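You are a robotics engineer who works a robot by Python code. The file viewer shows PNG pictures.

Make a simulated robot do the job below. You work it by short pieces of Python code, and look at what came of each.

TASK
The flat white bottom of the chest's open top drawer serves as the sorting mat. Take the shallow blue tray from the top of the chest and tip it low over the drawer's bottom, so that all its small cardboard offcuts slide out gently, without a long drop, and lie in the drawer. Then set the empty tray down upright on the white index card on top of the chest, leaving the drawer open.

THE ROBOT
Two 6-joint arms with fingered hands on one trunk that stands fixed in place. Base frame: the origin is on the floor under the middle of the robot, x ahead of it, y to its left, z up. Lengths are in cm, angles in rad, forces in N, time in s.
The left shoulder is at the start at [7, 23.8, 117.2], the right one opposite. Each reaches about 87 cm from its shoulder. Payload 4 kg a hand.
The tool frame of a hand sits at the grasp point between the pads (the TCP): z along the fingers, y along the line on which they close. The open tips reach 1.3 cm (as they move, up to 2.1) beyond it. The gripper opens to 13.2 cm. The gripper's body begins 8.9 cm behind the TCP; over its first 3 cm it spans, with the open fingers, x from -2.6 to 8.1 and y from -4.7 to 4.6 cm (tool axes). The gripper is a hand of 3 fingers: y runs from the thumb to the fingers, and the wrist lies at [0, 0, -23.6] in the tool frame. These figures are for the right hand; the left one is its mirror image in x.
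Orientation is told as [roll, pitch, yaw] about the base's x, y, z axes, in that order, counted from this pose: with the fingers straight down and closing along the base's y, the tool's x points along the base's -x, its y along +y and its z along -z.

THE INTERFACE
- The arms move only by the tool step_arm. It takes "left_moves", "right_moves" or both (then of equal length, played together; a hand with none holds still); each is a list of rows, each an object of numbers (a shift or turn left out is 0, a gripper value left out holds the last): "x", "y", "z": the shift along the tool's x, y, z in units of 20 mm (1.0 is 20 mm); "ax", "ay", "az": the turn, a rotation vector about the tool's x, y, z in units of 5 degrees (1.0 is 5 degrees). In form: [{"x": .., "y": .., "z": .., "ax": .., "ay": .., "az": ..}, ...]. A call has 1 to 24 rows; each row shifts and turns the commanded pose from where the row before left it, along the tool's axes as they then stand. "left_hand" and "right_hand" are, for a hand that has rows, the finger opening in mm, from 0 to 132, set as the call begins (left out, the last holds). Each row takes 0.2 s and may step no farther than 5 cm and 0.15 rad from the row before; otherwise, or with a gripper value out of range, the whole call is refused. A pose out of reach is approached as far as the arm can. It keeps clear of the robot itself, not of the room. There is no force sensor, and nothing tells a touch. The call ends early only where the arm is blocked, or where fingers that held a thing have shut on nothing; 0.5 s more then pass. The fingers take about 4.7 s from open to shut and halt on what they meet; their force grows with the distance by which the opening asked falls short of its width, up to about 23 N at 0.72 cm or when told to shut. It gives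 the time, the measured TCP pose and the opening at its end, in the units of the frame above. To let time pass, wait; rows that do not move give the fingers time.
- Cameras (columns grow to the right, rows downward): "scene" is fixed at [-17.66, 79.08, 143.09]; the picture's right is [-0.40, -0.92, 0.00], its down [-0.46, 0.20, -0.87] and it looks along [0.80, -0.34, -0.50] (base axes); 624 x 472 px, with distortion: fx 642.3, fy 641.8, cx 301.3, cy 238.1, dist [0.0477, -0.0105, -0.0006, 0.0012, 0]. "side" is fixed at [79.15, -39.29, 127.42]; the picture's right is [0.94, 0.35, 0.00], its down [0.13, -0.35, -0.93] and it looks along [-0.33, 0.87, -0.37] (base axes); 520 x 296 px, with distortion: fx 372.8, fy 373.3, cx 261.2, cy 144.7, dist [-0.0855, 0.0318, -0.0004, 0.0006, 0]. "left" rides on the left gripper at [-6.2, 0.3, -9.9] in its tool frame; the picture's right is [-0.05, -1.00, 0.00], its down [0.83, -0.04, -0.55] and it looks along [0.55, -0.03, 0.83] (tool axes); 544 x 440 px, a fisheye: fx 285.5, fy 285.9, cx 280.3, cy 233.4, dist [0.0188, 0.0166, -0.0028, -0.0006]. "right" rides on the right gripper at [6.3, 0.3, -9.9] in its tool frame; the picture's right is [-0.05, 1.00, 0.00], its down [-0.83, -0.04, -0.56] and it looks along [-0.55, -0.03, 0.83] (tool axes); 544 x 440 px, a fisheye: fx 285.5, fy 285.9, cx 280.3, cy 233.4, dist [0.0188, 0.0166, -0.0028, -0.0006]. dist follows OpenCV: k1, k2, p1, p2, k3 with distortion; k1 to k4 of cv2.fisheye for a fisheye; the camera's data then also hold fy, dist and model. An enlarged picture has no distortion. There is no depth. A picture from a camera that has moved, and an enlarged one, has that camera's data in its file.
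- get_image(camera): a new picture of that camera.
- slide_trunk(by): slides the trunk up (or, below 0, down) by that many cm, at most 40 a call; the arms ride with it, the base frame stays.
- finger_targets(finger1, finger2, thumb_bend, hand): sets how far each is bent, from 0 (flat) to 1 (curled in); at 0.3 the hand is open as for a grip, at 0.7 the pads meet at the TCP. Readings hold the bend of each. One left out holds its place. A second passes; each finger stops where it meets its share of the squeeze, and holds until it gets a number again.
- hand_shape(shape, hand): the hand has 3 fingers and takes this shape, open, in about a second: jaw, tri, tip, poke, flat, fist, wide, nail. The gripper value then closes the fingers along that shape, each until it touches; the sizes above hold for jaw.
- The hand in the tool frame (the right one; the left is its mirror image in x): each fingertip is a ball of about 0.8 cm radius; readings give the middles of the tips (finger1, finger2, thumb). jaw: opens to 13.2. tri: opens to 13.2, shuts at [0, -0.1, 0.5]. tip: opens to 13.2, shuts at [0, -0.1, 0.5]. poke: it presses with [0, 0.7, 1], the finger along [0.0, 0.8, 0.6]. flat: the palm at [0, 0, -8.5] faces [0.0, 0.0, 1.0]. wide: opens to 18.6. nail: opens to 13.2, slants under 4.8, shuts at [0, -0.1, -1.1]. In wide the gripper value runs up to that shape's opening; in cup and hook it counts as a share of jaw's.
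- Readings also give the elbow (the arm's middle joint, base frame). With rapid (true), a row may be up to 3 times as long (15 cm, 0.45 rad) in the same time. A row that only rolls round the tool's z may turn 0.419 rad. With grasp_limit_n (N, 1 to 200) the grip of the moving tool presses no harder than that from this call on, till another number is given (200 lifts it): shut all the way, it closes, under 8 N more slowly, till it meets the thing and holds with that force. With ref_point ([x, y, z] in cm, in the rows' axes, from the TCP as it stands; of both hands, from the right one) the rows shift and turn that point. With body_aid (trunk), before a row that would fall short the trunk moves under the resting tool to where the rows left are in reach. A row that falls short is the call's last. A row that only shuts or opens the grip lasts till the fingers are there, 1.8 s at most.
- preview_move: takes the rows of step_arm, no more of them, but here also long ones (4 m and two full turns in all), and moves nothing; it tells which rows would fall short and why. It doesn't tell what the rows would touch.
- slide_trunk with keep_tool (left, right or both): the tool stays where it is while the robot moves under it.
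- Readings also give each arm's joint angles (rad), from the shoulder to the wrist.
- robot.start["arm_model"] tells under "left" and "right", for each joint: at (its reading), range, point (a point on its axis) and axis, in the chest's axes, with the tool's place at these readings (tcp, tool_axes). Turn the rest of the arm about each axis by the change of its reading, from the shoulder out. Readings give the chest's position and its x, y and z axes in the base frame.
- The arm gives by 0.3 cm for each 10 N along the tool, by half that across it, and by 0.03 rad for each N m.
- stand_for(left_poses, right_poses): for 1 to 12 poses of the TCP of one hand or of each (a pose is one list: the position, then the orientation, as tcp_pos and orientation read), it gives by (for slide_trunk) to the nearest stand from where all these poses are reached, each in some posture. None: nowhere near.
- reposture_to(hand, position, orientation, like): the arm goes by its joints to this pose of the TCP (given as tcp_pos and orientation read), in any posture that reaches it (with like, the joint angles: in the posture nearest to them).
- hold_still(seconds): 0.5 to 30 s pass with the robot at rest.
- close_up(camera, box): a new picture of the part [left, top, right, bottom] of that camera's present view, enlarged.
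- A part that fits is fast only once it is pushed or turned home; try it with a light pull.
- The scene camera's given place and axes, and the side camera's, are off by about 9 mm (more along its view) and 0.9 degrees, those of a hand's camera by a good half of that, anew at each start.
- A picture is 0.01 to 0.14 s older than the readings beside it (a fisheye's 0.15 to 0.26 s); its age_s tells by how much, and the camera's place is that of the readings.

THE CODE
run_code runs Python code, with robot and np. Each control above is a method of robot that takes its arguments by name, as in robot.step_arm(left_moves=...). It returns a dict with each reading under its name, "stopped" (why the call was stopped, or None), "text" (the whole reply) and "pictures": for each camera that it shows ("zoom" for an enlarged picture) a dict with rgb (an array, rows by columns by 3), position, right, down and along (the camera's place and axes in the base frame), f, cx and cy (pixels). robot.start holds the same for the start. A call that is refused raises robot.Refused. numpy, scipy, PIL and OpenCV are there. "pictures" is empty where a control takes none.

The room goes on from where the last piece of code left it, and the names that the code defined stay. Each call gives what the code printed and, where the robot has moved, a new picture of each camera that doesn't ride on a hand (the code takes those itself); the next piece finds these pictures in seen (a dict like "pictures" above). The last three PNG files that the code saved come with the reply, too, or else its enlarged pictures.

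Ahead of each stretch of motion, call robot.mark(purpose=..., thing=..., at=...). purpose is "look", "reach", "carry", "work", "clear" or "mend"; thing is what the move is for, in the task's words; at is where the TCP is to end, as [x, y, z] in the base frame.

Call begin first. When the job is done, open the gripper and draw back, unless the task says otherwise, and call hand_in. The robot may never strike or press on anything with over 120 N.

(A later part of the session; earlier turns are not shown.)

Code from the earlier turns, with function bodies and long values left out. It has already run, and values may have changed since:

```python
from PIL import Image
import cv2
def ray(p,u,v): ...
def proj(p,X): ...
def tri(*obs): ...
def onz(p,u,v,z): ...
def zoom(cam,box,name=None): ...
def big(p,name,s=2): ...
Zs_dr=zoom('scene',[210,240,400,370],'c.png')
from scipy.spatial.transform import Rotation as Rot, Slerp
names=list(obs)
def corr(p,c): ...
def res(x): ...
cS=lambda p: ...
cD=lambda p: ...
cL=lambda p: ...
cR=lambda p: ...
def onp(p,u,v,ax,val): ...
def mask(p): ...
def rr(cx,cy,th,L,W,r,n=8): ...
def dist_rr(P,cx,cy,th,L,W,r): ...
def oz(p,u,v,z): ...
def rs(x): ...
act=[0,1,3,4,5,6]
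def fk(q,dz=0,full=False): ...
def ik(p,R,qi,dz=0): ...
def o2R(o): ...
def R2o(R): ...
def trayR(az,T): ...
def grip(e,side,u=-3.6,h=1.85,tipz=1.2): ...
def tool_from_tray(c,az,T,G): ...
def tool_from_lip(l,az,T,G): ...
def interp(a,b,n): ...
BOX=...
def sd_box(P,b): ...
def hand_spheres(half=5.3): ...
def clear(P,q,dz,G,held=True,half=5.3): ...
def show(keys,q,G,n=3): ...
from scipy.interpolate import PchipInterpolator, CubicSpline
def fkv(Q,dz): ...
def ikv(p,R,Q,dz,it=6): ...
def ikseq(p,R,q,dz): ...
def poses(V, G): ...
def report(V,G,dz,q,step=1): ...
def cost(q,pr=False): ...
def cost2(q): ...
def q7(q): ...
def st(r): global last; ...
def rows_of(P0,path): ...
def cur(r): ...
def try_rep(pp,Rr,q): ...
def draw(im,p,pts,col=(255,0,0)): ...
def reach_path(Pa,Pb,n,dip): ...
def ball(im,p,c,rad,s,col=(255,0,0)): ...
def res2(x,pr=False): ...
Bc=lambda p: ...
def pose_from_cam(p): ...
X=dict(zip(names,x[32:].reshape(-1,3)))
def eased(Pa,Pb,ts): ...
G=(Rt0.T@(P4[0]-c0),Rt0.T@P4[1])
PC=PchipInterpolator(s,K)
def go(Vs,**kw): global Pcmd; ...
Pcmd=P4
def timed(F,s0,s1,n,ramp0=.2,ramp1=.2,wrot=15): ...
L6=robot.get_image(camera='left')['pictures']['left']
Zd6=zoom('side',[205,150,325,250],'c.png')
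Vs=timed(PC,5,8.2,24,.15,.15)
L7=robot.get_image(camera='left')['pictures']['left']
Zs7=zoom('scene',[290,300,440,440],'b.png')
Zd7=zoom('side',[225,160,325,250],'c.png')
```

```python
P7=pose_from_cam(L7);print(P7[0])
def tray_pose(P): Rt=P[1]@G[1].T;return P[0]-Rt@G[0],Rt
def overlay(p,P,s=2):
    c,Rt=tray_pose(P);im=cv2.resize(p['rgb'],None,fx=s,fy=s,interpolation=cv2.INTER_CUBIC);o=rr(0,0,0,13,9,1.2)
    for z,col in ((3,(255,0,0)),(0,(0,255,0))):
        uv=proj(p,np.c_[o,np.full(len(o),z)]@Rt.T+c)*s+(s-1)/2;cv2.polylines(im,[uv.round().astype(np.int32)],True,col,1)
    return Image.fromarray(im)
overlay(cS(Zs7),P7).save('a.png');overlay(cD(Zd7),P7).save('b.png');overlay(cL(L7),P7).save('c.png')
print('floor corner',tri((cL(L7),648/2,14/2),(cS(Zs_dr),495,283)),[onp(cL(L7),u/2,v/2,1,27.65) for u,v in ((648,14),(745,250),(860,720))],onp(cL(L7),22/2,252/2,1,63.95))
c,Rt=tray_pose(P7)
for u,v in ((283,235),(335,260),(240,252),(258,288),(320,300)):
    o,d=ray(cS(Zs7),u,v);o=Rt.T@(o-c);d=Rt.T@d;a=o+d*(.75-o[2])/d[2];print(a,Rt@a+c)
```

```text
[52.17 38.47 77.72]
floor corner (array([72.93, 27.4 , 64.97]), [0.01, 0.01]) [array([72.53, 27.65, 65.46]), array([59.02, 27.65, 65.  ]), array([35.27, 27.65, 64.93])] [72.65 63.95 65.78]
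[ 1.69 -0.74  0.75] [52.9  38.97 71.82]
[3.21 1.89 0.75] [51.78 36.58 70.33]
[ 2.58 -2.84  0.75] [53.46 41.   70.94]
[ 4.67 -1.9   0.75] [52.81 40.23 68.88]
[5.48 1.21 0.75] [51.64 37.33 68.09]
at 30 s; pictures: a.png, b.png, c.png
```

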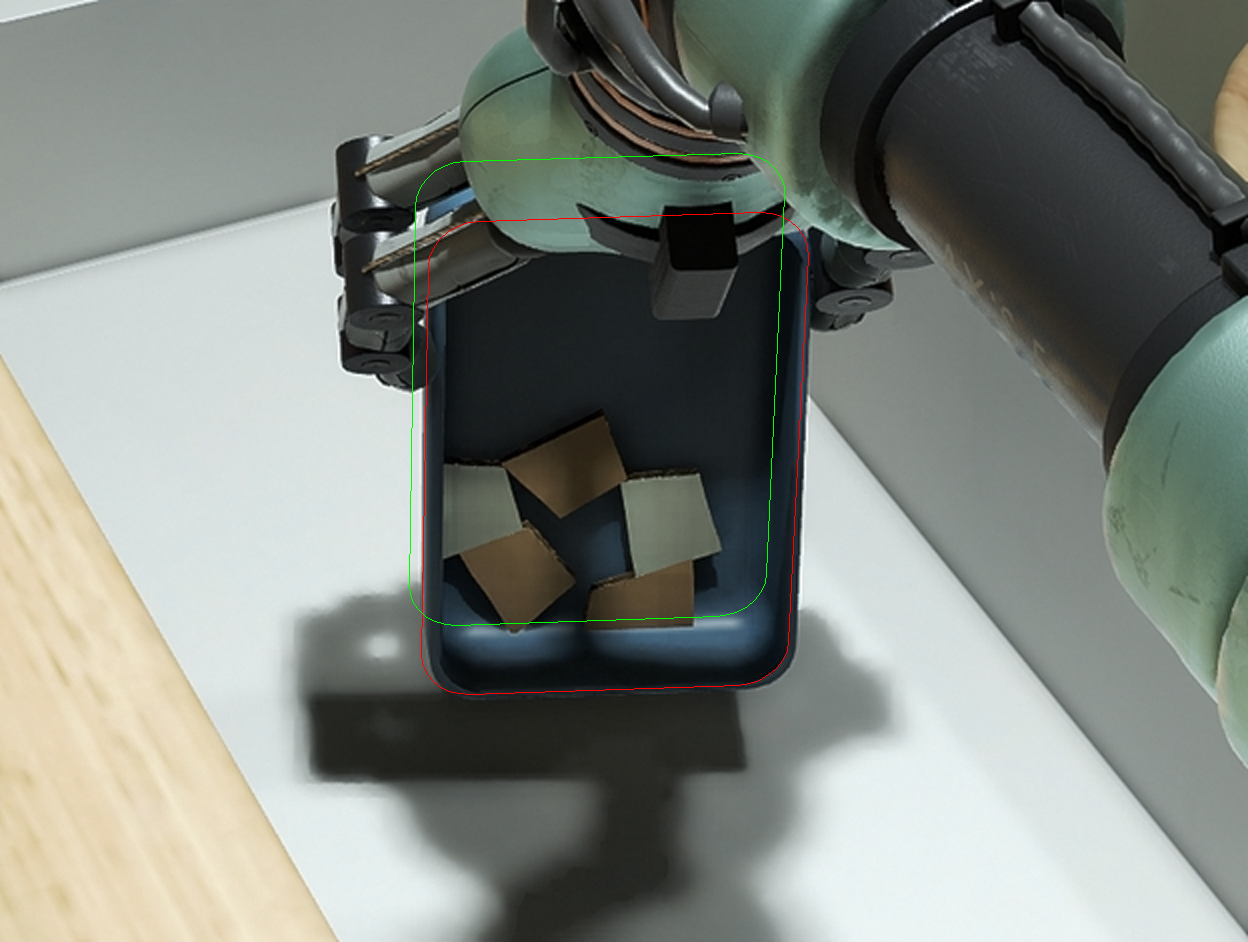

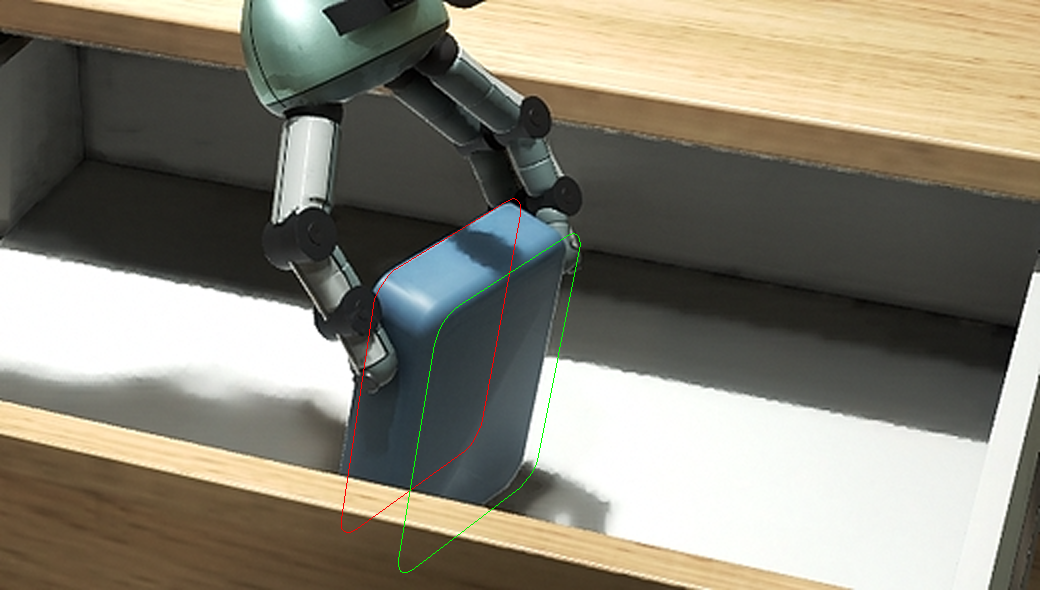

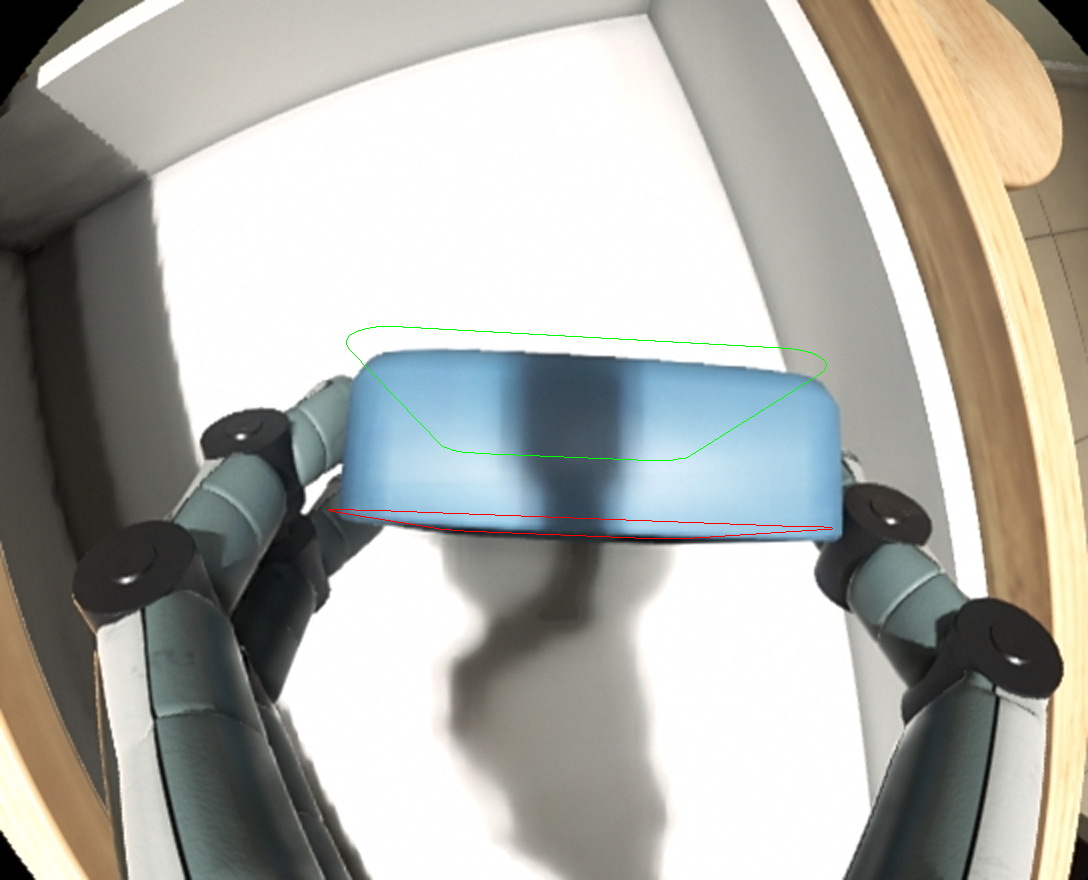

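```python
BOX['floor']=([20,26,60],[73.8,65,65.1])
K2=np.array([Vs[-1],[52.7,38.2,65.65,161.3,87],[53.8,37.6,65.6,162,100],[54.8,37.2,65.7,162,112],[55.8,37,66.1,162,124],[56.8,37,66.9,162,135],[57.3,37,68.8,162,145]])
PC2=PchipInterpolator(K2[:,4],K2)
Q=report(PC2(np.linspace(K2[0,4],145,14)),G,11.1,np.array(last['left_joint angles'])[act])
Ts=np.array([81,82.3,84,86,88,90,92,94,96,98,100,102,104,106,108,110,112,114,116,118,120,122,123.3,124])
p,R=poses(PC2(Ts),G);print(robot.preview_move(left_moves=rows_of(Pcmd,list(zip(p,R))))['text'])
```

```text
[ 52.1  38.5  67.  160.6  80.2] [-0.04  0.57  1.59  0.77 -1.03  1.19] e0.0 [52.  38.5 77.7] fing/wfront 5.2 fing/panel 5.6
[ 52.5  38.3  65.8 161.2  85.2] [-0.08  0.57  1.55  0.82 -0.89  1.14] e0.0 [52.2 38.4 76.4] fing/wfront 4.7 fing/panel 5.4
[ 53.   38.1  65.6 161.5  90.2] [-0.12  0.57  1.54  0.89 -0.76  1.08] e0.0 [52.3 38.3 76.1] fing/wfront 4.5 fing/panel 5.3
[ 53.4  37.8  65.6 161.9  95.2] [-0.16  0.57  1.53  0.99 -0.64  1.  ] e0.0 [52.3 38.2 76.1] fing/wfront 4.4 fing/panel 5.1
[ 53.8  37.6  65.6 162.  100.1] [-0.18  0.56  1.5   1.13 -0.53  0.85] e0.0 [52.4 38.  76.1] fing/wfront 4.2 tray/wfront 4.9
[ 54.2  37.4  65.6 162.  105.1] [-0.2   0.55  1.45  1.35 -0.45  0.62] e0.0 [52.5 38.  76. ] fing/wfront 4.1 tray/wfront 4.6
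[ 54.6  37.2  65.7 162.  110.1] [-0.2   0.53  1.39  1.66 -0.4   0.3 ] e0.0 [52.7 37.9 75.8] fing/wfront 4.0 tray/wfront 4.3
[ 55.1  37.1  65.8 162.  115.1] [-0.19  0.5   1.31  2.   -0.41 -0.07] e0.0 [52.8 37.9 75.6] fing/wfront 3.9 tray/wfront 4.1
[ 55.5  37.   65.9 162.  120.1] [-0.16  0.48  1.22  2.3  -0.47 -0.39] e0.0 [52.9 37.9 75.4] fing/wfront 3.8 tray/wfront 3.9
[ 55.9  37.   66.2 162.  125.1] [-0.12  0.45  1.11  2.51 -0.58 -0.62] e0.0 [53.1 37.9 75.2] wrist/top 3.6 tray/wfront 3.7
[ 56.4  37.   66.5 162.  130. ] [-0.06  0.42  0.96  2.63 -0.71 -0.78] e0.0 [53.4 38.  75. ] wrist/top 3.4 tray/wfront 3.7
[ 56.8  37.   66.9 162.  135. ] [ 0.02  0.39  0.79  2.72 -0.87 -0.89] e0.0 [53.6 38.1 74.9] wrist/top 3.3 tray/wfront 3.6
[ 57.1  37.   67.7 162.  140. ] [ 0.12  0.37  0.58  2.76 -1.05 -0.98] e0.0 [53.7 38.1 75. ] tray/wfront 3.5 wrist/top 3.6
[ 57.3  37.   68.8 162.  145. ] [ 0.42  0.34 -0.01  2.74 -1.41 -1.11] e0.3 [53.7 38.2 75.4] wrist/floor 2.9 tray/wfront 3.5
every row is in reach
left fingertips at the last pose, as now bent (base frame): [[55.3, 42.3, 76.2], [54.8, 42.5, 73.9], [51.8, 32.7, 75.2]]
at 30 s; pictures: scene, side
```

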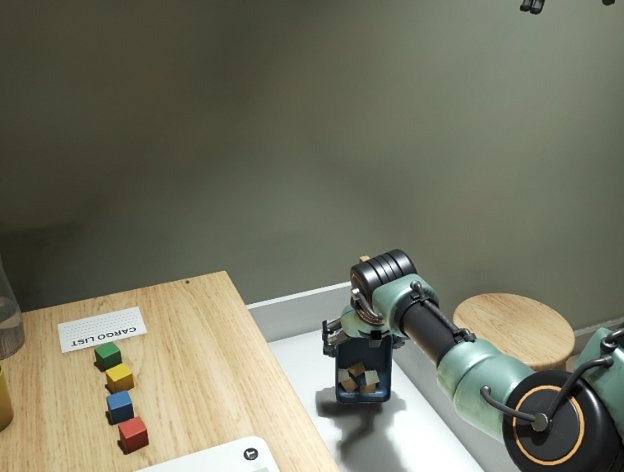

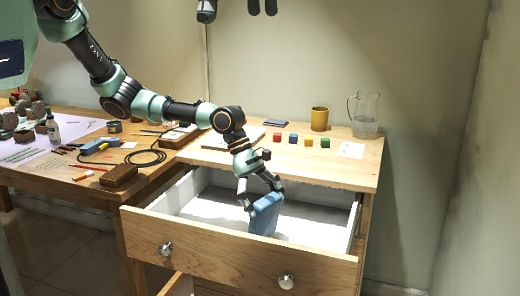

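```python
robot.mark(purpose='work',thing='shallow blue tray, tipped low over the drawer bottom',at=[float(v) for v in p[-1].round(1)])
go(PC2(Ts))
L8=robot.get_image(camera='left')['pictures']['left'];big(L8,'a.png')
Zs8=zoom('scene',[280,310,440,450],'b.png');Zd8=zoom('side',[190,160,330,260],'c.png')
```

```text
{'stopped': None, 'time_s': 34.9, 'left_tcp_pos': [53.1, 37.84, 75.38], 'left_orientation': [-0.007, -1.307, -0.309], 'left_finger_gap': 8.21, 'left_bend': [0.45, 0.45, 0.45], 'left_fingertips': [[-1.24, 4.86, 0.52], [1.15, 4.91, 0.48], [-0.07, -5.3, 0.4]], 'left_joint angles': [-0.141, 0.457, 0.0, 1.15, 2.464, -0.543, -0.571], 'chest position': [0.32, 0.23, 128.17]}
aim [53.06 37.9  75.22] err [ 0.04 -0.06  0.16] [ 0.06  0.05 -0.27]
at 35 s; pictures: scene, side, a.png, b.png, c.png
```

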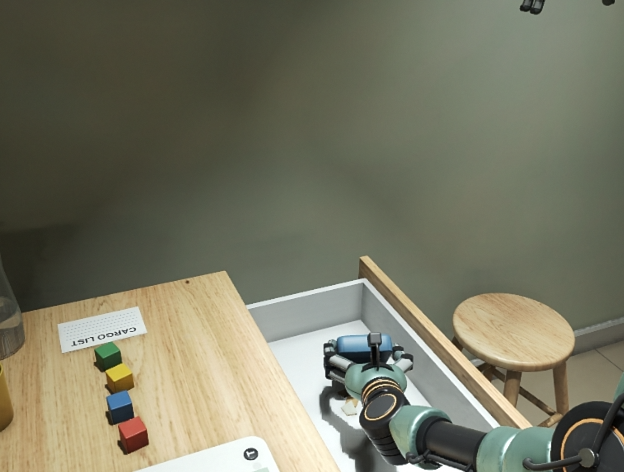

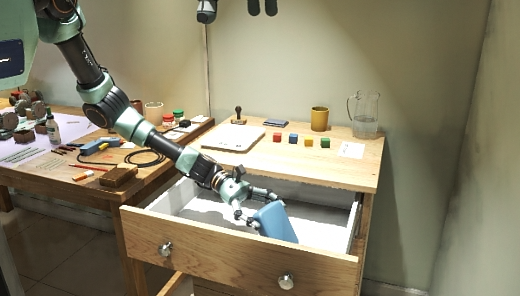

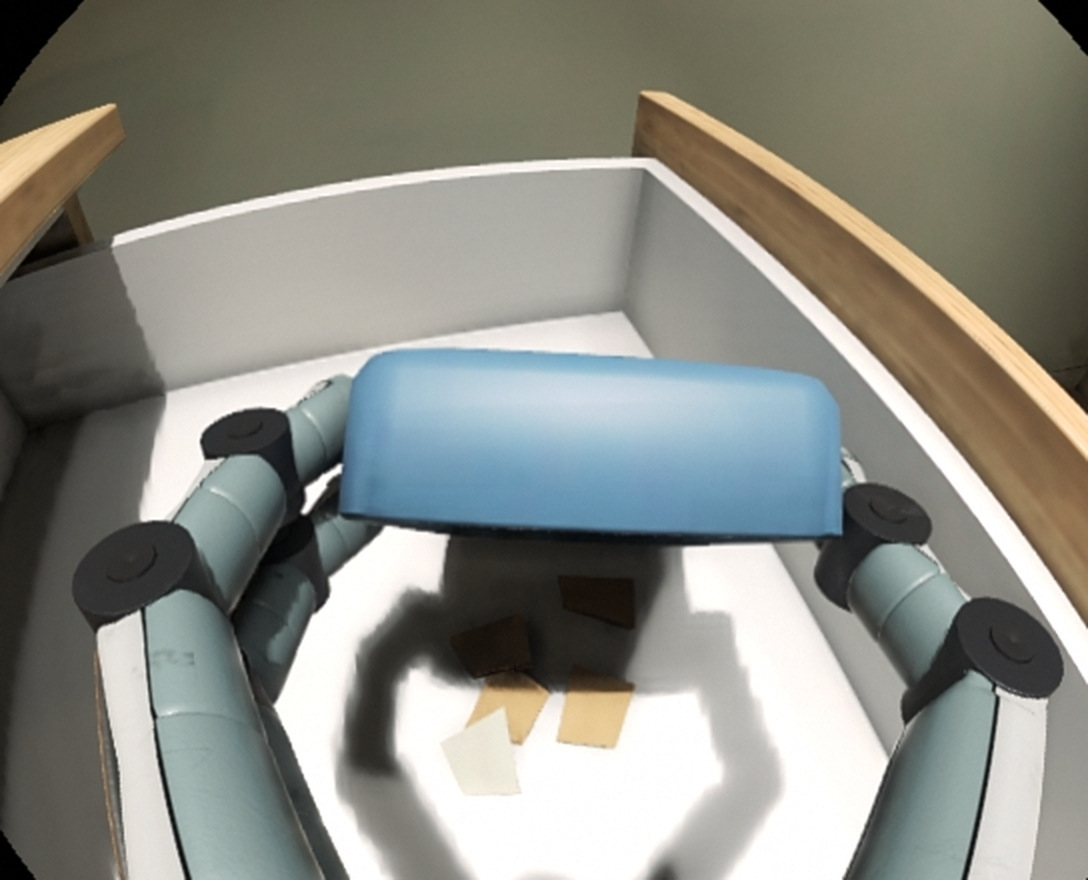

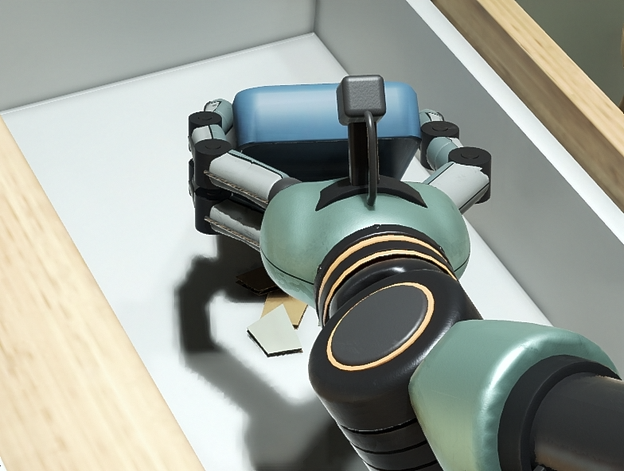

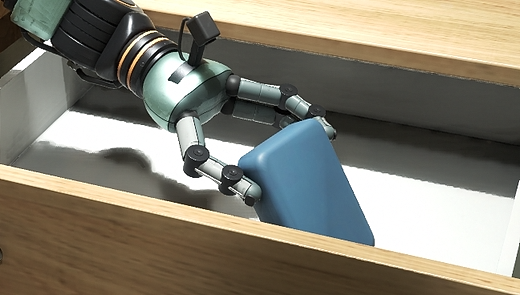

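```python
Zl8=zoom('left',[195,250,365,415]);Image.fromarray((255*(Zl8['rgb']/255.)**.55).astype(np.uint8)).save('a.png')
print([onz(cL(L8),u/2,v/2,65.55) for u,v in ((597,600),(492,648),(510,705),(595,710),(485,755))])
q8=np.array(last['left_joint angles'])[act]
cardc=np.mean([X[n] for n in names[:4]],0);print(cardc)
def rep2(path,dz,q,step=1,skip=(),half=5.3,held=True):
    Q,e,P=ikseq([a for a,b in path],[b for a,b in path],q,dz)
    for i in range(0,len(path),step):
        print(i,Q[i],'e%.1f'%e[i],path[i][0].round(1),' '.join('%s/%s %.1f'%(b,c,a) for a,b,c in [k for k in clear(path[i],q7(Q[i]),dz,G,held,half) if k[1:] not in skip][:3]))
    return Q
for az,dz in ((70,-8),(74,-12),(74,-17),(77,-17),(79,-18)):
    print(az,dz,end=' ');rep2([tool_from_tray([68.7,76.1,80.1],az,0,G)],dz,np.array([1.2,.5,.6,-.5,-1.1,-.5]),skip=(('tray','top'),('fing','top')))
Pm=tool_from_tray([63.0,63,84.5],76,0,G)
def bez(Pts,t):
    Pts=np.array(Pts,float)
    while len(Pts)>1: Pts=Pts[:-1]*(1-t)+Pts[1:]*t
    return Pts[0]
sl=Slerp([0,1],Rot.from_matrix([Pcmd[1],Pm[1]]))
def back(t): return bez([Pcmd[0],Pcmd[0]+[0.5,0,9],[57,43,89],Pm[0]],t),sl(float(np.clip(PchipInterpolator([0,.12,.5,.85,1],[0,.05,.58,.96,1])(t),0,1))).as_matrix()
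path=[back(t) for t in np.linspace(0,1,21)]
Q=rep2(path,11.1,q8)
q=Q[-1]
for dz in (4,-4,-11,-17): q=rep2([Pm],dz,q)[0]
```

```text
[array([55.39, 35.66, 65.55]), array([54.57, 39.76, 65.55]), array([52.41, 39.69, 65.55]), array([51.47, 37.08, 65.55]), array([50.98, 40.9 , 65.55])]
[68.58 76.63 80.05]
70 -8 0 [ 1.2   0.53  0.29 -0.48 -0.93 -0.62] e0.0 [67.3 72.3 82.4] fing/green 0.6 cam/top 2.3 tray/green 3.4
74 -12 0 [ 1.43  0.51  0.03 -0.64 -0.92 -0.52] e0.6 [67.6 72.2 82.4] fing/green 1.0 cam/top 2.3 tray/green 3.8
74 -17 0 [ 1.39  0.52  0.24 -0.57 -1.07 -0.64] e0.0 [67.6 72.2 82.4] fing/green 1.0 cam/top 2.3 tray/green 3.8
77 -17 0 [ 1.67  0.49 -0.25 -0.79 -0.89 -0.45] e1.1 [67.8 72.2 82.4] fing/green 1.3 cam/top 2.3 tray/jug 3.9
79 -18 0 [ 1.19  0.5   0.65 -0.44 -1.31 -0.7 ] e1.8 [67.9 72.1 82.4] fing/green 1.5 cam/top 2.3 tray/jug 3.9
0 [-0.13  0.46  1.13  2.47 -0.55 -0.58] e0.0 [53.1 37.9 75.2] tray/floor 1.0 wrist/top 3.7 fing/wfront 3.8
1 [-0.16  0.49  1.22  2.38 -0.49 -0.48] e0.0 [53.2 37.9 76.5] tray/floor 2.1 tray/wfront 3.9 wrist/top 4.1
2 [-0.19  0.52  1.31  2.24 -0.44 -0.34] e0.0 [53.3 38.1 77.8] tray/floor 3.1 tray/wfront 4.3 fing/wfront 4.9
3 [-0.21  0.57  1.39  2.01 -0.41 -0.12] e0.0 [53.5 38.3 79. ] tray/floor 3.9 tray/wfront 4.8 fing/panel 5.6
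4 [-0.21  0.62  1.48  1.66 -0.41  0.19] e0.0 [53.7 38.6 80.1] tray/floor 4.6 tray/wfront 5.8 fing/panel 6.2
5 [-0.2   0.66  1.57  1.29 -0.5   0.49] e0.0 [54.  38.9 81.1] tray/floor 5.2 fing/panel 7.1 fing/wfront 7.2
6 [-0.15  0.69  1.63  1.02 -0.66  0.65] e0.0 [54.3 39.4 82.1] tray/floor 6.0 fing/panel 8.1 fing/wfront 8.2
7 [-0.08  0.68  1.68  0.83 -0.87  0.68] e0.0 [54.6 40.  83. ] tray/floor 6.7 tray/top 6.8 fing/top 9.1
8 [ 0.01  0.64  1.69  0.67 -1.08  0.61] e0.0 [55.  40.7 83.8] tray/top 5.1 tray/floor 7.6 fing/top 9.4
9 [ 0.09  0.57  1.69  0.52 -1.26  0.51] e0.0 [55.4 41.5 84.6] tray/top 3.5 tray/floor 8.7 fing/top 9.6
10 [ 0.17  0.51  1.66  0.37 -1.39  0.39] e0.0 [55.8 42.5 85.2] tray/top 2.1 fing/top 9.6 tray/floor 10.0
11 [ 0.24  0.45  1.63  0.22 -1.48  0.26] e0.0 [56.3 43.5 85.8] tray/top 1.5 fing/top 9.5 tray/floor 11.3
12 [ 0.29  0.39  1.58  0.06 -1.54  0.13] e0.0 [56.8 44.7 86.3] tray/top 0.4 fing/top 8.8 tray/wfar 11.9
13 [ 0.34  0.34  1.52 -0.1  -1.55  0.  ] e0.0 [57.4 46.  86.7] tray/top -0.4 fing/top 7.4 tray/wfar 12.0
14 [ 0.38  0.3   1.45 -0.24 -1.54 -0.1 ] e0.0 [58.  47.4 87. ] tray/top 1.2 fing/top 6.2 tray/wfar 12.1
15 [ 0.42  0.28  1.37 -0.36 -1.51 -0.19] e0.0 [58.6 49.  87.2] tray/top 2.5 fing/top 5.5 tray/wfar 12.2
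16 [ 0.45  0.27  1.3  -0.44 -1.46 -0.24] e0.0 [59.2 50.7 87.3] tray/top 3.6 fing/top 5.2 tray/wfar 12.1
17 [ 0.48  0.28  1.22 -0.48 -1.42 -0.27] e0.0 [59.9 52.6 87.3] tray/top 4.3 fing/top 5.4 tray/cubes 11.2
18 [ 0.52  0.3   1.14 -0.51 -1.36 -0.29] e0.0 [60.6 54.6 87.2] tray/top 4.6 fing/top 5.0 tray/cubes 9.4
19 [ 0.56  0.32  1.04 -0.52 -1.3  -0.3 ] e0.0 [61.3 56.7 87. ] fing/top 4.7 tray/top 4.8 tray/green 7.6
20 [ 0.62  0.34  0.92 -0.53 -1.23 -0.3 ] e0.0 [62.  59.1 86.8] fing/top 4.4 tray/top 4.7 tray/green 5.6
0 [ 0.62  0.38  1.13 -0.46 -1.41 -0.42] e0.0 [62.  59.1 86.8] fing/top 4.4 tray/top 4.7 tray/green 5.6
0 [ 0.69  0.42  1.26 -0.43 -1.57 -0.54] e0.0 [62.  59.1 86.8] fing/top 4.4 tray/top 4.7 tray/green 5.6
0 [ 0.79  0.44  1.32 -0.43 -1.69 -0.65] e0.0 [62.  59.1 86.8] fing/top 4.4 tray/top 4.7 tray/green 5.6
0 [ 0.91  0.44  1.33 -0.45 -1.77 -0.74] e0.0 [62.  59.1 86.8] fing/top 4.4 tray/top 4.7 tray/green 5.6
at 35 s; pictures: a.png
```

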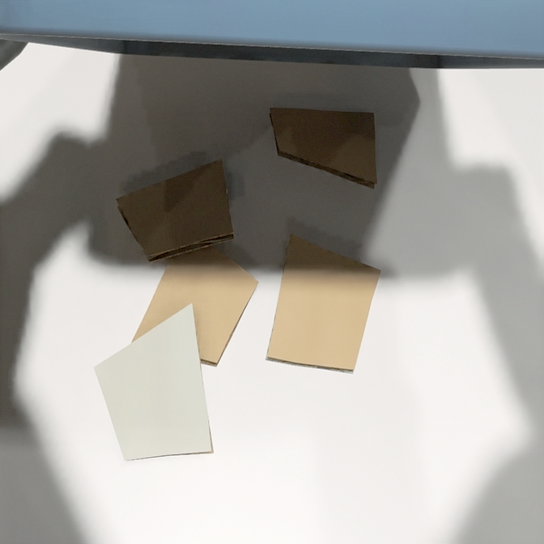

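```python
for az,dz in ((72,-14),(72,-16),(73,-16)):
    print(az,dz,end=' ');rep2([tool_from_tray([68.65,76.1,z],az,0,G) for z in (83,80.1)],dz,np.array([1.2,.5,.6,-.5,-1.1,-.5]),skip=(('tray','top'),('fing','top')))
Pm=tool_from_tray([65.0,67.0,85.0],72,0,G)
sl=Slerp([0,1],Rot.from_matrix([Pcmd[1],Pm[1]]));pr=PchipInterpolator([0,.12,.45,.8,1],[0,.06,.58,.96,1])
Pe=Pcmd
def back(t): return bez([Pe[0],Pe[0]+[0.5,0,8],[54.5,38.5,88],[59,48,88],Pm[0]],t),sl(float(np.clip(pr(t),0,1))).as_matrix()
ss=np.linspace(0,1,200);pp=[back(t) for t in ss];Qd=ikseq([a for a,b in pp],[b for a,b in pp],q8,11.1)[0]
p=np.array([a for a,b in pp]);R=np.array([b for a,b in pp])
d=np.r_[0,np.cumsum(((np.linalg.norm(np.diff(p,axis=0),axis=1)/3.2)**4+(Rot.from_matrix(R[1:]@R[:-1].transpose(0,2,1)).magnitude()/.14)**4+(np.abs(np.diff(Qd,axis=0)).max(1)/.3)**4)**.25)];print(d[-1])
v=np.r_[.45,.85,np.ones(20),.8,.4];c=np.cumsum(v)/v.sum();path=[back(t) for t in np.interp(c*d[-1],d,ss)]
rep2(path,11.1,q8);rows=rows_of(Pcmd,path)
print(max(np.linalg.norm([r['ax'],r['ay'],r['az']]) for r in rows)*np.radians(5),max(np.linalg.norm([r['x'],r['y'],r['z']]) for r in rows)*2)
print(robot.preview_move(left_moves=rows)['text'])
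```

```text
72 -14 0 [ 1.26  0.54  0.46 -0.45 -1.15 -0.72] e0.0 [67.4 72.3 85.2] fing/green 1.6 tray/green 3.6 tray/jug 3.7
1 [ 1.24  0.53  0.41 -0.46 -1.09 -0.68] e0.0 [67.4 72.3 82.4] fing/green 0.8 cam/top 2.3 tray/green 3.6
72 -16 0 [ 1.29  0.54  0.47 -0.46 -1.18 -0.75] e0.0 [67.4 72.3 85.2] fing/green 1.6 tray/green 3.6 tray/jug 3.7
1 [ 1.25  0.54  0.45 -0.45 -1.13 -0.71] e0.0 [67.4 72.3 82.4] fing/green 0.8 cam/top 2.3 tray/green 3.6
73 -16 0 [ 1.33  0.53  0.4  -0.5  -1.16 -0.72] e0.0 [67.5 72.2 85.2] fing/green 1.7 tray/green 3.7 tray/jug 3.8
1 [ 1.3   0.53  0.38 -0.5  -1.11 -0.68] e0.0 [67.5 72.2 82.4] fing/green 0.9 cam/top 2.3 tray/green 3.7
22.48252614859964
0 [-0.16  0.48  1.22  2.39 -0.5  -0.49] e0.0 [53.2 37.9 76.5] tray/floor 2.1 tray/wfront 3.9 wrist/top 4.1
1 [-0.2   0.54  1.35  2.18 -0.43 -0.28] e0.0 [53.3 38.  78.3] tray/floor 3.5 tray/wfront 4.3 fing/wfront 5.1
2 [-0.22  0.58  1.44  1.9  -0.4  -0.02] e0.0 [53.5 38.1 79.6] tray/floor 4.4 tray/wfront 4.9 fing/panel 5.6
3 [-0.22  0.62  1.51  1.62 -0.41  0.22] e0.0 [53.6 38.2 80.4] tray/floor 4.9 tray/wfront 5.6 fing/panel 6.0
4 [-0.22  0.65  1.57  1.36 -0.46  0.43] e0.0 [53.7 38.4 81.2] tray/floor 5.3 tray/wfront 6.4 fing/panel 6.5
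5 [-0.2   0.68  1.62  1.14 -0.55  0.58] e0.0 [53.9 38.6 81.9] tray/floor 5.8 fing/panel 7.0 fing/wfront 7.3
6 [-0.16  0.69  1.67  0.98 -0.68  0.66] e0.0 [54.  38.8 82.5] tray/floor 6.4 fing/panel 7.7 fing/wfront 8.0
7 [-0.12  0.68  1.7   0.85 -0.82  0.67] e0.0 [54.2 39.1 83.1] tray/floor 6.9 tray/top 7.8 fing/panel 8.5
8 [-0.06  0.66  1.72  0.74 -0.96  0.65] e0.0 [54.4 39.4 83.6] tray/top 6.8 tray/floor 7.4 fing/panel 9.4
9 [-0.01  0.62  1.73  0.63 -1.1   0.59] e0.0 [54.7 39.8 84.2] tray/top 5.9 tray/floor 8.0 tray/panel 10.3
10 [ 0.05  0.57  1.73  0.52 -1.24  0.51] e0.0 [54.9 40.3 84.7] tray/top 4.9 tray/floor 8.8 fing/top 10.8
11 [ 0.12  0.52  1.72  0.4  -1.35  0.41] e0.0 [55.2 40.9 85.2] tray/top 3.8 tray/floor 9.8 fing/top 10.9
12 [ 0.17  0.46  1.7   0.28 -1.44  0.29] e0.0 [55.7 41.8 85.7] tray/top 2.9 fing/top 10.9 tray/floor 11.0
13 [ 0.22  0.41  1.66  0.14 -1.5   0.18] e0.0 [56.1 42.7 86.2] tray/top 2.1 fing/top 10.7 tray/wfar 12.0
14 [ 0.27  0.36  1.62  0.01 -1.54  0.06] e0.0 [56.6 43.8 86.5] tray/top 1.2 fing/top 9.3 tray/wfar 12.0
15 [ 0.31  0.32  1.57 -0.12 -1.54 -0.05] e0.0 [57.1 45.  86.9] tray/top 0.1 fing/top 8.0 tray/wfar 12.1
16 [ 0.34  0.29  1.51 -0.24 -1.53 -0.15] e0.0 [57.7 46.4 87.1] tray/top 1.5 fing/top 6.8 tray/wfar 12.1
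17 [ 0.38  0.28  1.43 -0.35 -1.49 -0.24] e0.0 [58.5 48.3 87.4] tray/top 2.9 fing/top 5.8 tray/wfar 12.1
18 [ 0.42  0.28  1.34 -0.43 -1.43 -0.31] e0.0 [59.5 50.7 87.5] tray/top 4.1 fing/top 5.5 tray/wfar 12.0
19 [ 0.47  0.31  1.23 -0.45 -1.36 -0.34] e0.0 [60.5 53.7 87.6] tray/top 4.7 fing/top 5.6 tray/cubes 10.5
20 [ 0.53  0.34  1.1  -0.46 -1.28 -0.36] e0.0 [61.6 56.7 87.5] tray/top 5.1 fing/top 5.3 tray/green 8.0
21 [ 0.6   0.37  0.96 -0.46 -1.2  -0.37] e0.0 [62.6 59.6 87.4] fing/top 5.1 tray/top 5.2 tray/green 5.7
22 [ 0.67  0.39  0.82 -0.47 -1.12 -0.37] e0.0 [63.4 62.  87.3] tray/green 4.0 fing/top 4.9 tray/top 5.2
23 [ 0.71  0.4   0.75 -0.48 -1.07 -0.37] e0.0 [63.8 63.2 87.2] tray/green 3.4 fing/top 4.9 tray/top 5.2
0.13875227514293909 3.1682295500315734
every row is in reach
left fingertips at the last pose, as now bent (base frame): [[68.4, 61.2, 86.0], [68.9, 62.7, 87.8], [58.9, 65.1, 86.9]]
at 35 s; pictures: scene, side
```

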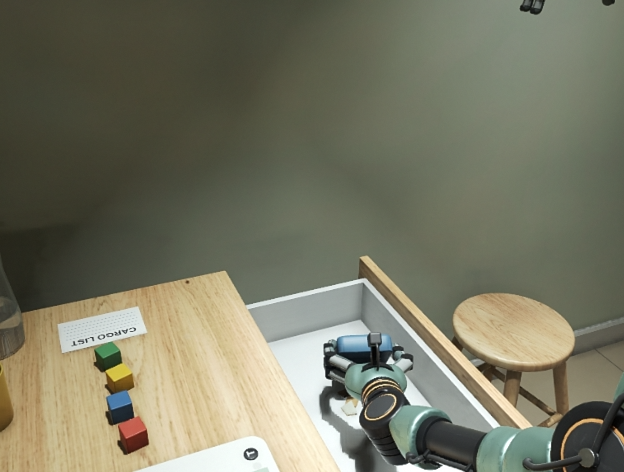

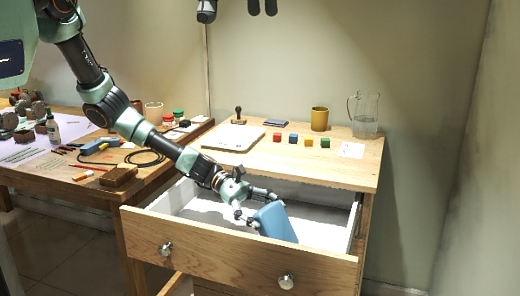

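```python
o=rr(0,0,0,13,9,1.2,4);o=np.vstack([np.linspace(a,b,max(2,int(np.linalg.norm(a-b)/.7)),endpoint=False) for a,b in zip(o,np.roll(o,-1,0))])
TP=np.array([[a,b,z] for a,b in o for z in (0,1.5,3)])
pr=PchipInterpolator([0,.1,.4,.72,1],[0,.06,.58,.96,1])
def back(t): return bez([Pe[0],Pe[0]+[0.5,0,9],[54,36,90],[58.5,45,89.5],Pm[0]],t),sl(float(np.clip(pr(t),0,1))).as_matrix()
pp=[back(t) for t in ss];Qd=ikseq([a for a,b in pp],[b for a,b in pp],q8,11.1)[0]
p=np.array([a for a,b in pp]);R=np.array([b for a,b in pp])
d=np.r_[0,np.cumsum(((np.linalg.norm(np.diff(p,axis=0),axis=1)/3.4)**4+(Rot.from_matrix(R[1:]@R[:-1].transpose(0,2,1)).magnitude()/.14)**4+(np.abs(np.diff(Qd,axis=0)).max(1)/.32)**4)**.25)];print(d[-1])
path=[back(t) for t in np.interp(c*d[-1],d,ss)]
rep2(path,11.1,q8);rows=rows_of(Pcmd,path)
print(max(np.linalg.norm([r['ax'],r['ay'],r['az']]) for r in rows)*np.radians(5),max(np.linalg.norm([r['x'],r['y'],r['z']]) for r in rows)*2)
print(robot.preview_move(left_moves=rows)['text'])
```

```text
23.51443480038609
0 [-0.17  0.49  1.23  2.37 -0.49 -0.47] e0.0 [53.1 37.9 76.6] tray/floor 2.1 tray/wfront 3.9 wrist/top 4.2
1 [-0.21  0.54  1.36  2.13 -0.42 -0.24] e0.0 [53.3 37.8 78.4] tray/floor 3.5 tray/wfront 4.2 fing/wfront 5.0
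2 [-0.22  0.59  1.46  1.82 -0.39  0.04] e0.0 [53.4 37.8 79.7] tray/floor 4.3 tray/wfront 4.7 fing/panel 5.4
3 [-0.23  0.62  1.54  1.52 -0.41  0.3 ] e0.0 [53.5 37.8 80.6] tray/floor 4.9 tray/wfront 5.2 fing/panel 5.7
4 [-0.22  0.66  1.61  1.24 -0.49  0.52] e0.0 [53.6 37.8 81.4] tray/floor 5.4 tray/wfront 5.9 fing/panel 6.1
5 [-0.2   0.68  1.67  1.03 -0.6   0.66] e0.0 [53.7 37.9 82.2] tray/floor 6.0 fing/panel 6.6 tray/wfront 6.6
6 [-0.16  0.68  1.72  0.87 -0.75  0.71] e0.0 [53.8 37.9 83. ] tray/floor 6.8 fing/panel 7.2 tray/wfront 7.5
7 [-0.11  0.66  1.75  0.75 -0.91  0.7 ] e0.0 [53.9 38.  83.6] tray/floor 7.3 fing/panel 7.9 tray/panel 8.3
8 [-0.05  0.62  1.78  0.64 -1.07  0.65] e0.0 [54.1 38.2 84.3] tray/top 7.6 tray/floor 8.0 fing/panel 8.7
9 [ 0.02  0.56  1.79  0.52 -1.22  0.57] e0.0 [54.3 38.4 84.9] tray/top 6.9 tray/floor 8.8 tray/panel 9.5
10 [ 0.08  0.5   1.79  0.4  -1.36  0.46] e0.0 [54.5 38.7 85.5] tray/top 6.1 tray/floor 9.9 tray/panel 10.2
11 [ 0.14  0.43  1.78  0.26 -1.47  0.34] e0.0 [54.8 39.2 86.2] tray/top 5.5 tray/panel 11.1 tray/floor 11.2
12 [ 0.19  0.36  1.75  0.12 -1.55  0.22] e0.0 [55.1 39.7 86.8] tray/top 5.0 tray/panel 12.1 tray/floor 12.5
13 [ 0.24  0.3   1.72 -0.04 -1.59  0.09] e0.0 [55.5 40.4 87.2] tray/top 4.1 fing/top 12.8 tray/panel 13.2
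14 [ 0.27  0.24  1.68 -0.18 -1.61 -0.04] e0.0 [55.9 41.2 87.7] tray/top 3.6 fing/top 11.8 tray/wfar 13.4
15 [ 0.3   0.2   1.62 -0.32 -1.6  -0.15] e0.0 [56.4 42.2 88. ] tray/top 2.8 fing/top 10.7 tray/wfar 13.6
16 [ 0.33  0.17  1.56 -0.45 -1.57 -0.25] e0.0 [57.  43.7 88.3] tray/top 3.8 fing/top 9.6 tray/wfar 13.7
17 [ 0.37  0.18  1.48 -0.54 -1.52 -0.33] e0.0 [58.  46.  88.6] tray/top 5.2 fing/top 8.3 tray/wfar 13.7
18 [ 0.41  0.23  1.38 -0.53 -1.46 -0.35] e0.0 [59.2 49.2 88.6] tray/top 5.8 fing/top 7.0 tray/wfar 13.2
19 [ 0.46  0.28  1.26 -0.5  -1.39 -0.37] e0.0 [60.4 52.6 88.4] tray/top 5.9 fing/top 6.6 tray/cubes 11.6
20 [ 0.52  0.33  1.14 -0.48 -1.31 -0.37] e0.0 [61.5 55.9 88.1] fing/top 5.8 tray/top 5.8 tray/green 8.8
21 [ 0.59  0.37  0.98 -0.47 -1.21 -0.38] e0.0 [62.6 59.2 87.7] fing/top 5.4 tray/top 5.6 tray/green 6.1
22 [ 0.67  0.39  0.83 -0.47 -1.12 -0.37] e0.0 [63.4 61.9 87.4] tray/green 4.1 fing/top 5.0 tray/top 5.3
23 [ 0.71  0.4   0.75 -0.48 -1.07 -0.37] e0.0 [63.8 63.2 87.2] tray/green 3.3 fing/top 4.9 tray/top 5.2
0.14525536501975123 3.5396101018121837
every row is in reach
left fingertips at the last pose, as now bent (base frame): [[68.4, 61.2, 86.0], [68.8, 62.7, 87.8], [58.9, 65.1, 86.9]]
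at 35 s; pictures: scene, side
```

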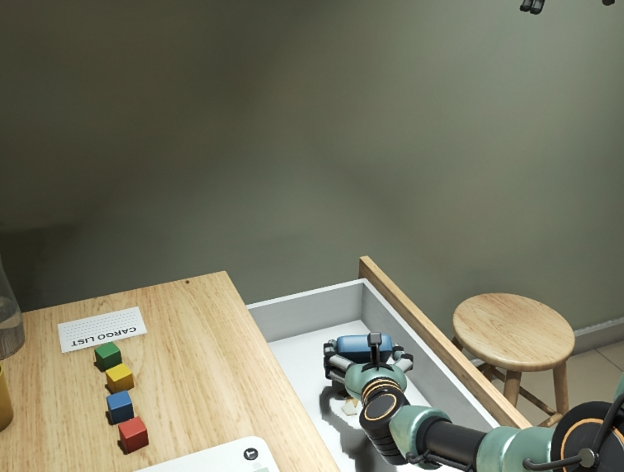

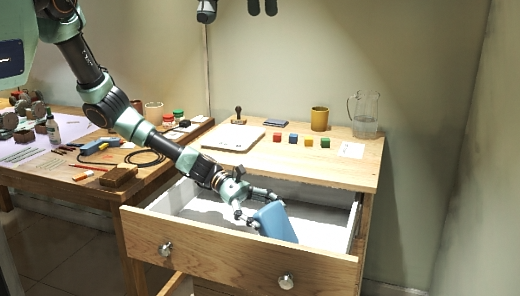

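```python
robot.mark(purpose='carry',thing='empty blue tray to the white index card',at=[67.4,72.3,82.4])
r=robot.step_arm(left_moves=rows);st(r);Pcmd=path[-1];print(cur(r)[0]-Pcmd[0])
L9=robot.get_image(camera='left')['pictures']['left'];big(L9,'a.png');P9=pose_from_cam(L9);print(P9[0],Pcmd[0])
Zs9=zoom('scene',[40,230,240,390]);overlay(cS(Zs9),P9).save('b.png');zoom('scene',[300,350,430,450],'c.png')
q9=np.array(last['left_joint angles'])[act];q=q9
for dz in (4,-4,-10,-15):
    q=rep2([Pcmd],dz,q)[0];print('elbow',fk(q7(q),dz,True)[2][3],[k for k in clear(Pcmd,q7(q),dz,G) if k[1]=='arm'][:2])
```

```text
{'stopped': None, 'time_s': 40.3, 'left_tcp_pos': [63.84, 63.06, 87.03], 'left_orientation': [0.011, 0.851, -1.877], 'left_finger_gap': 8.21, 'left_bend': [0.45, 0.45, 0.45], 'left_fingertips': [[-1.24, 4.86, 0.52], [1.15, 4.91, 0.48], [-0.07, -5.3, 0.4]], 'left_joint angles': [0.691, 0.407, 0.0, 0.78, -0.464, -1.087, -0.374], 'chest position': [0.47, 0.17, 128.16]}
[ 0.08 -0.1  -0.22]
[63.93 63.01 86.97] [63.76 63.16 87.25]
0 [ 0.69  0.45  0.99 -0.39 -1.27 -0.5 ] e0.0 [63.8 63.2 87.2] tray/green 3.3 fing/top 4.9 tray/top 5.2
elbow [ 27.75  37.6  100.78] [(19.7, 'arm', 'panel'), (20.1, 'arm', 'top')]
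0 [ 0.75  0.49  1.14 -0.34 -1.44 -0.61] e0.0 [63.8 63.2 87.2] tray/green 3.3 fing/top 4.9 tray/top 5.2
elbow [28.54 38.71 94.44] [(14.6, 'arm', 'top'), (14.8, 'arm', 'panel')]
0 [ 0.83  0.5   1.19 -0.34 -1.54 -0.69] e0.0 [63.8 63.2 87.2] tray/green 3.3 fing/top 4.9 tray/top 5.2
elbow [29.83 39.18 90.47] [(11.6, 'arm', 'top'), (11.9, 'arm', 'wnear')]
0 [ 0.92  0.51  1.2  -0.35 -1.62 -0.76] e0.0 [63.8 63.2 87.2] tray/green 3.3 fing/top 4.9 tray/top 5.2
elbow [31.2  39.28 87.64] [(10.0, 'arm', 'top'), (10.1, 'arm', 'wnear')]
at 40 s; pictures: scene, side, a.png, b.png, c.png
```

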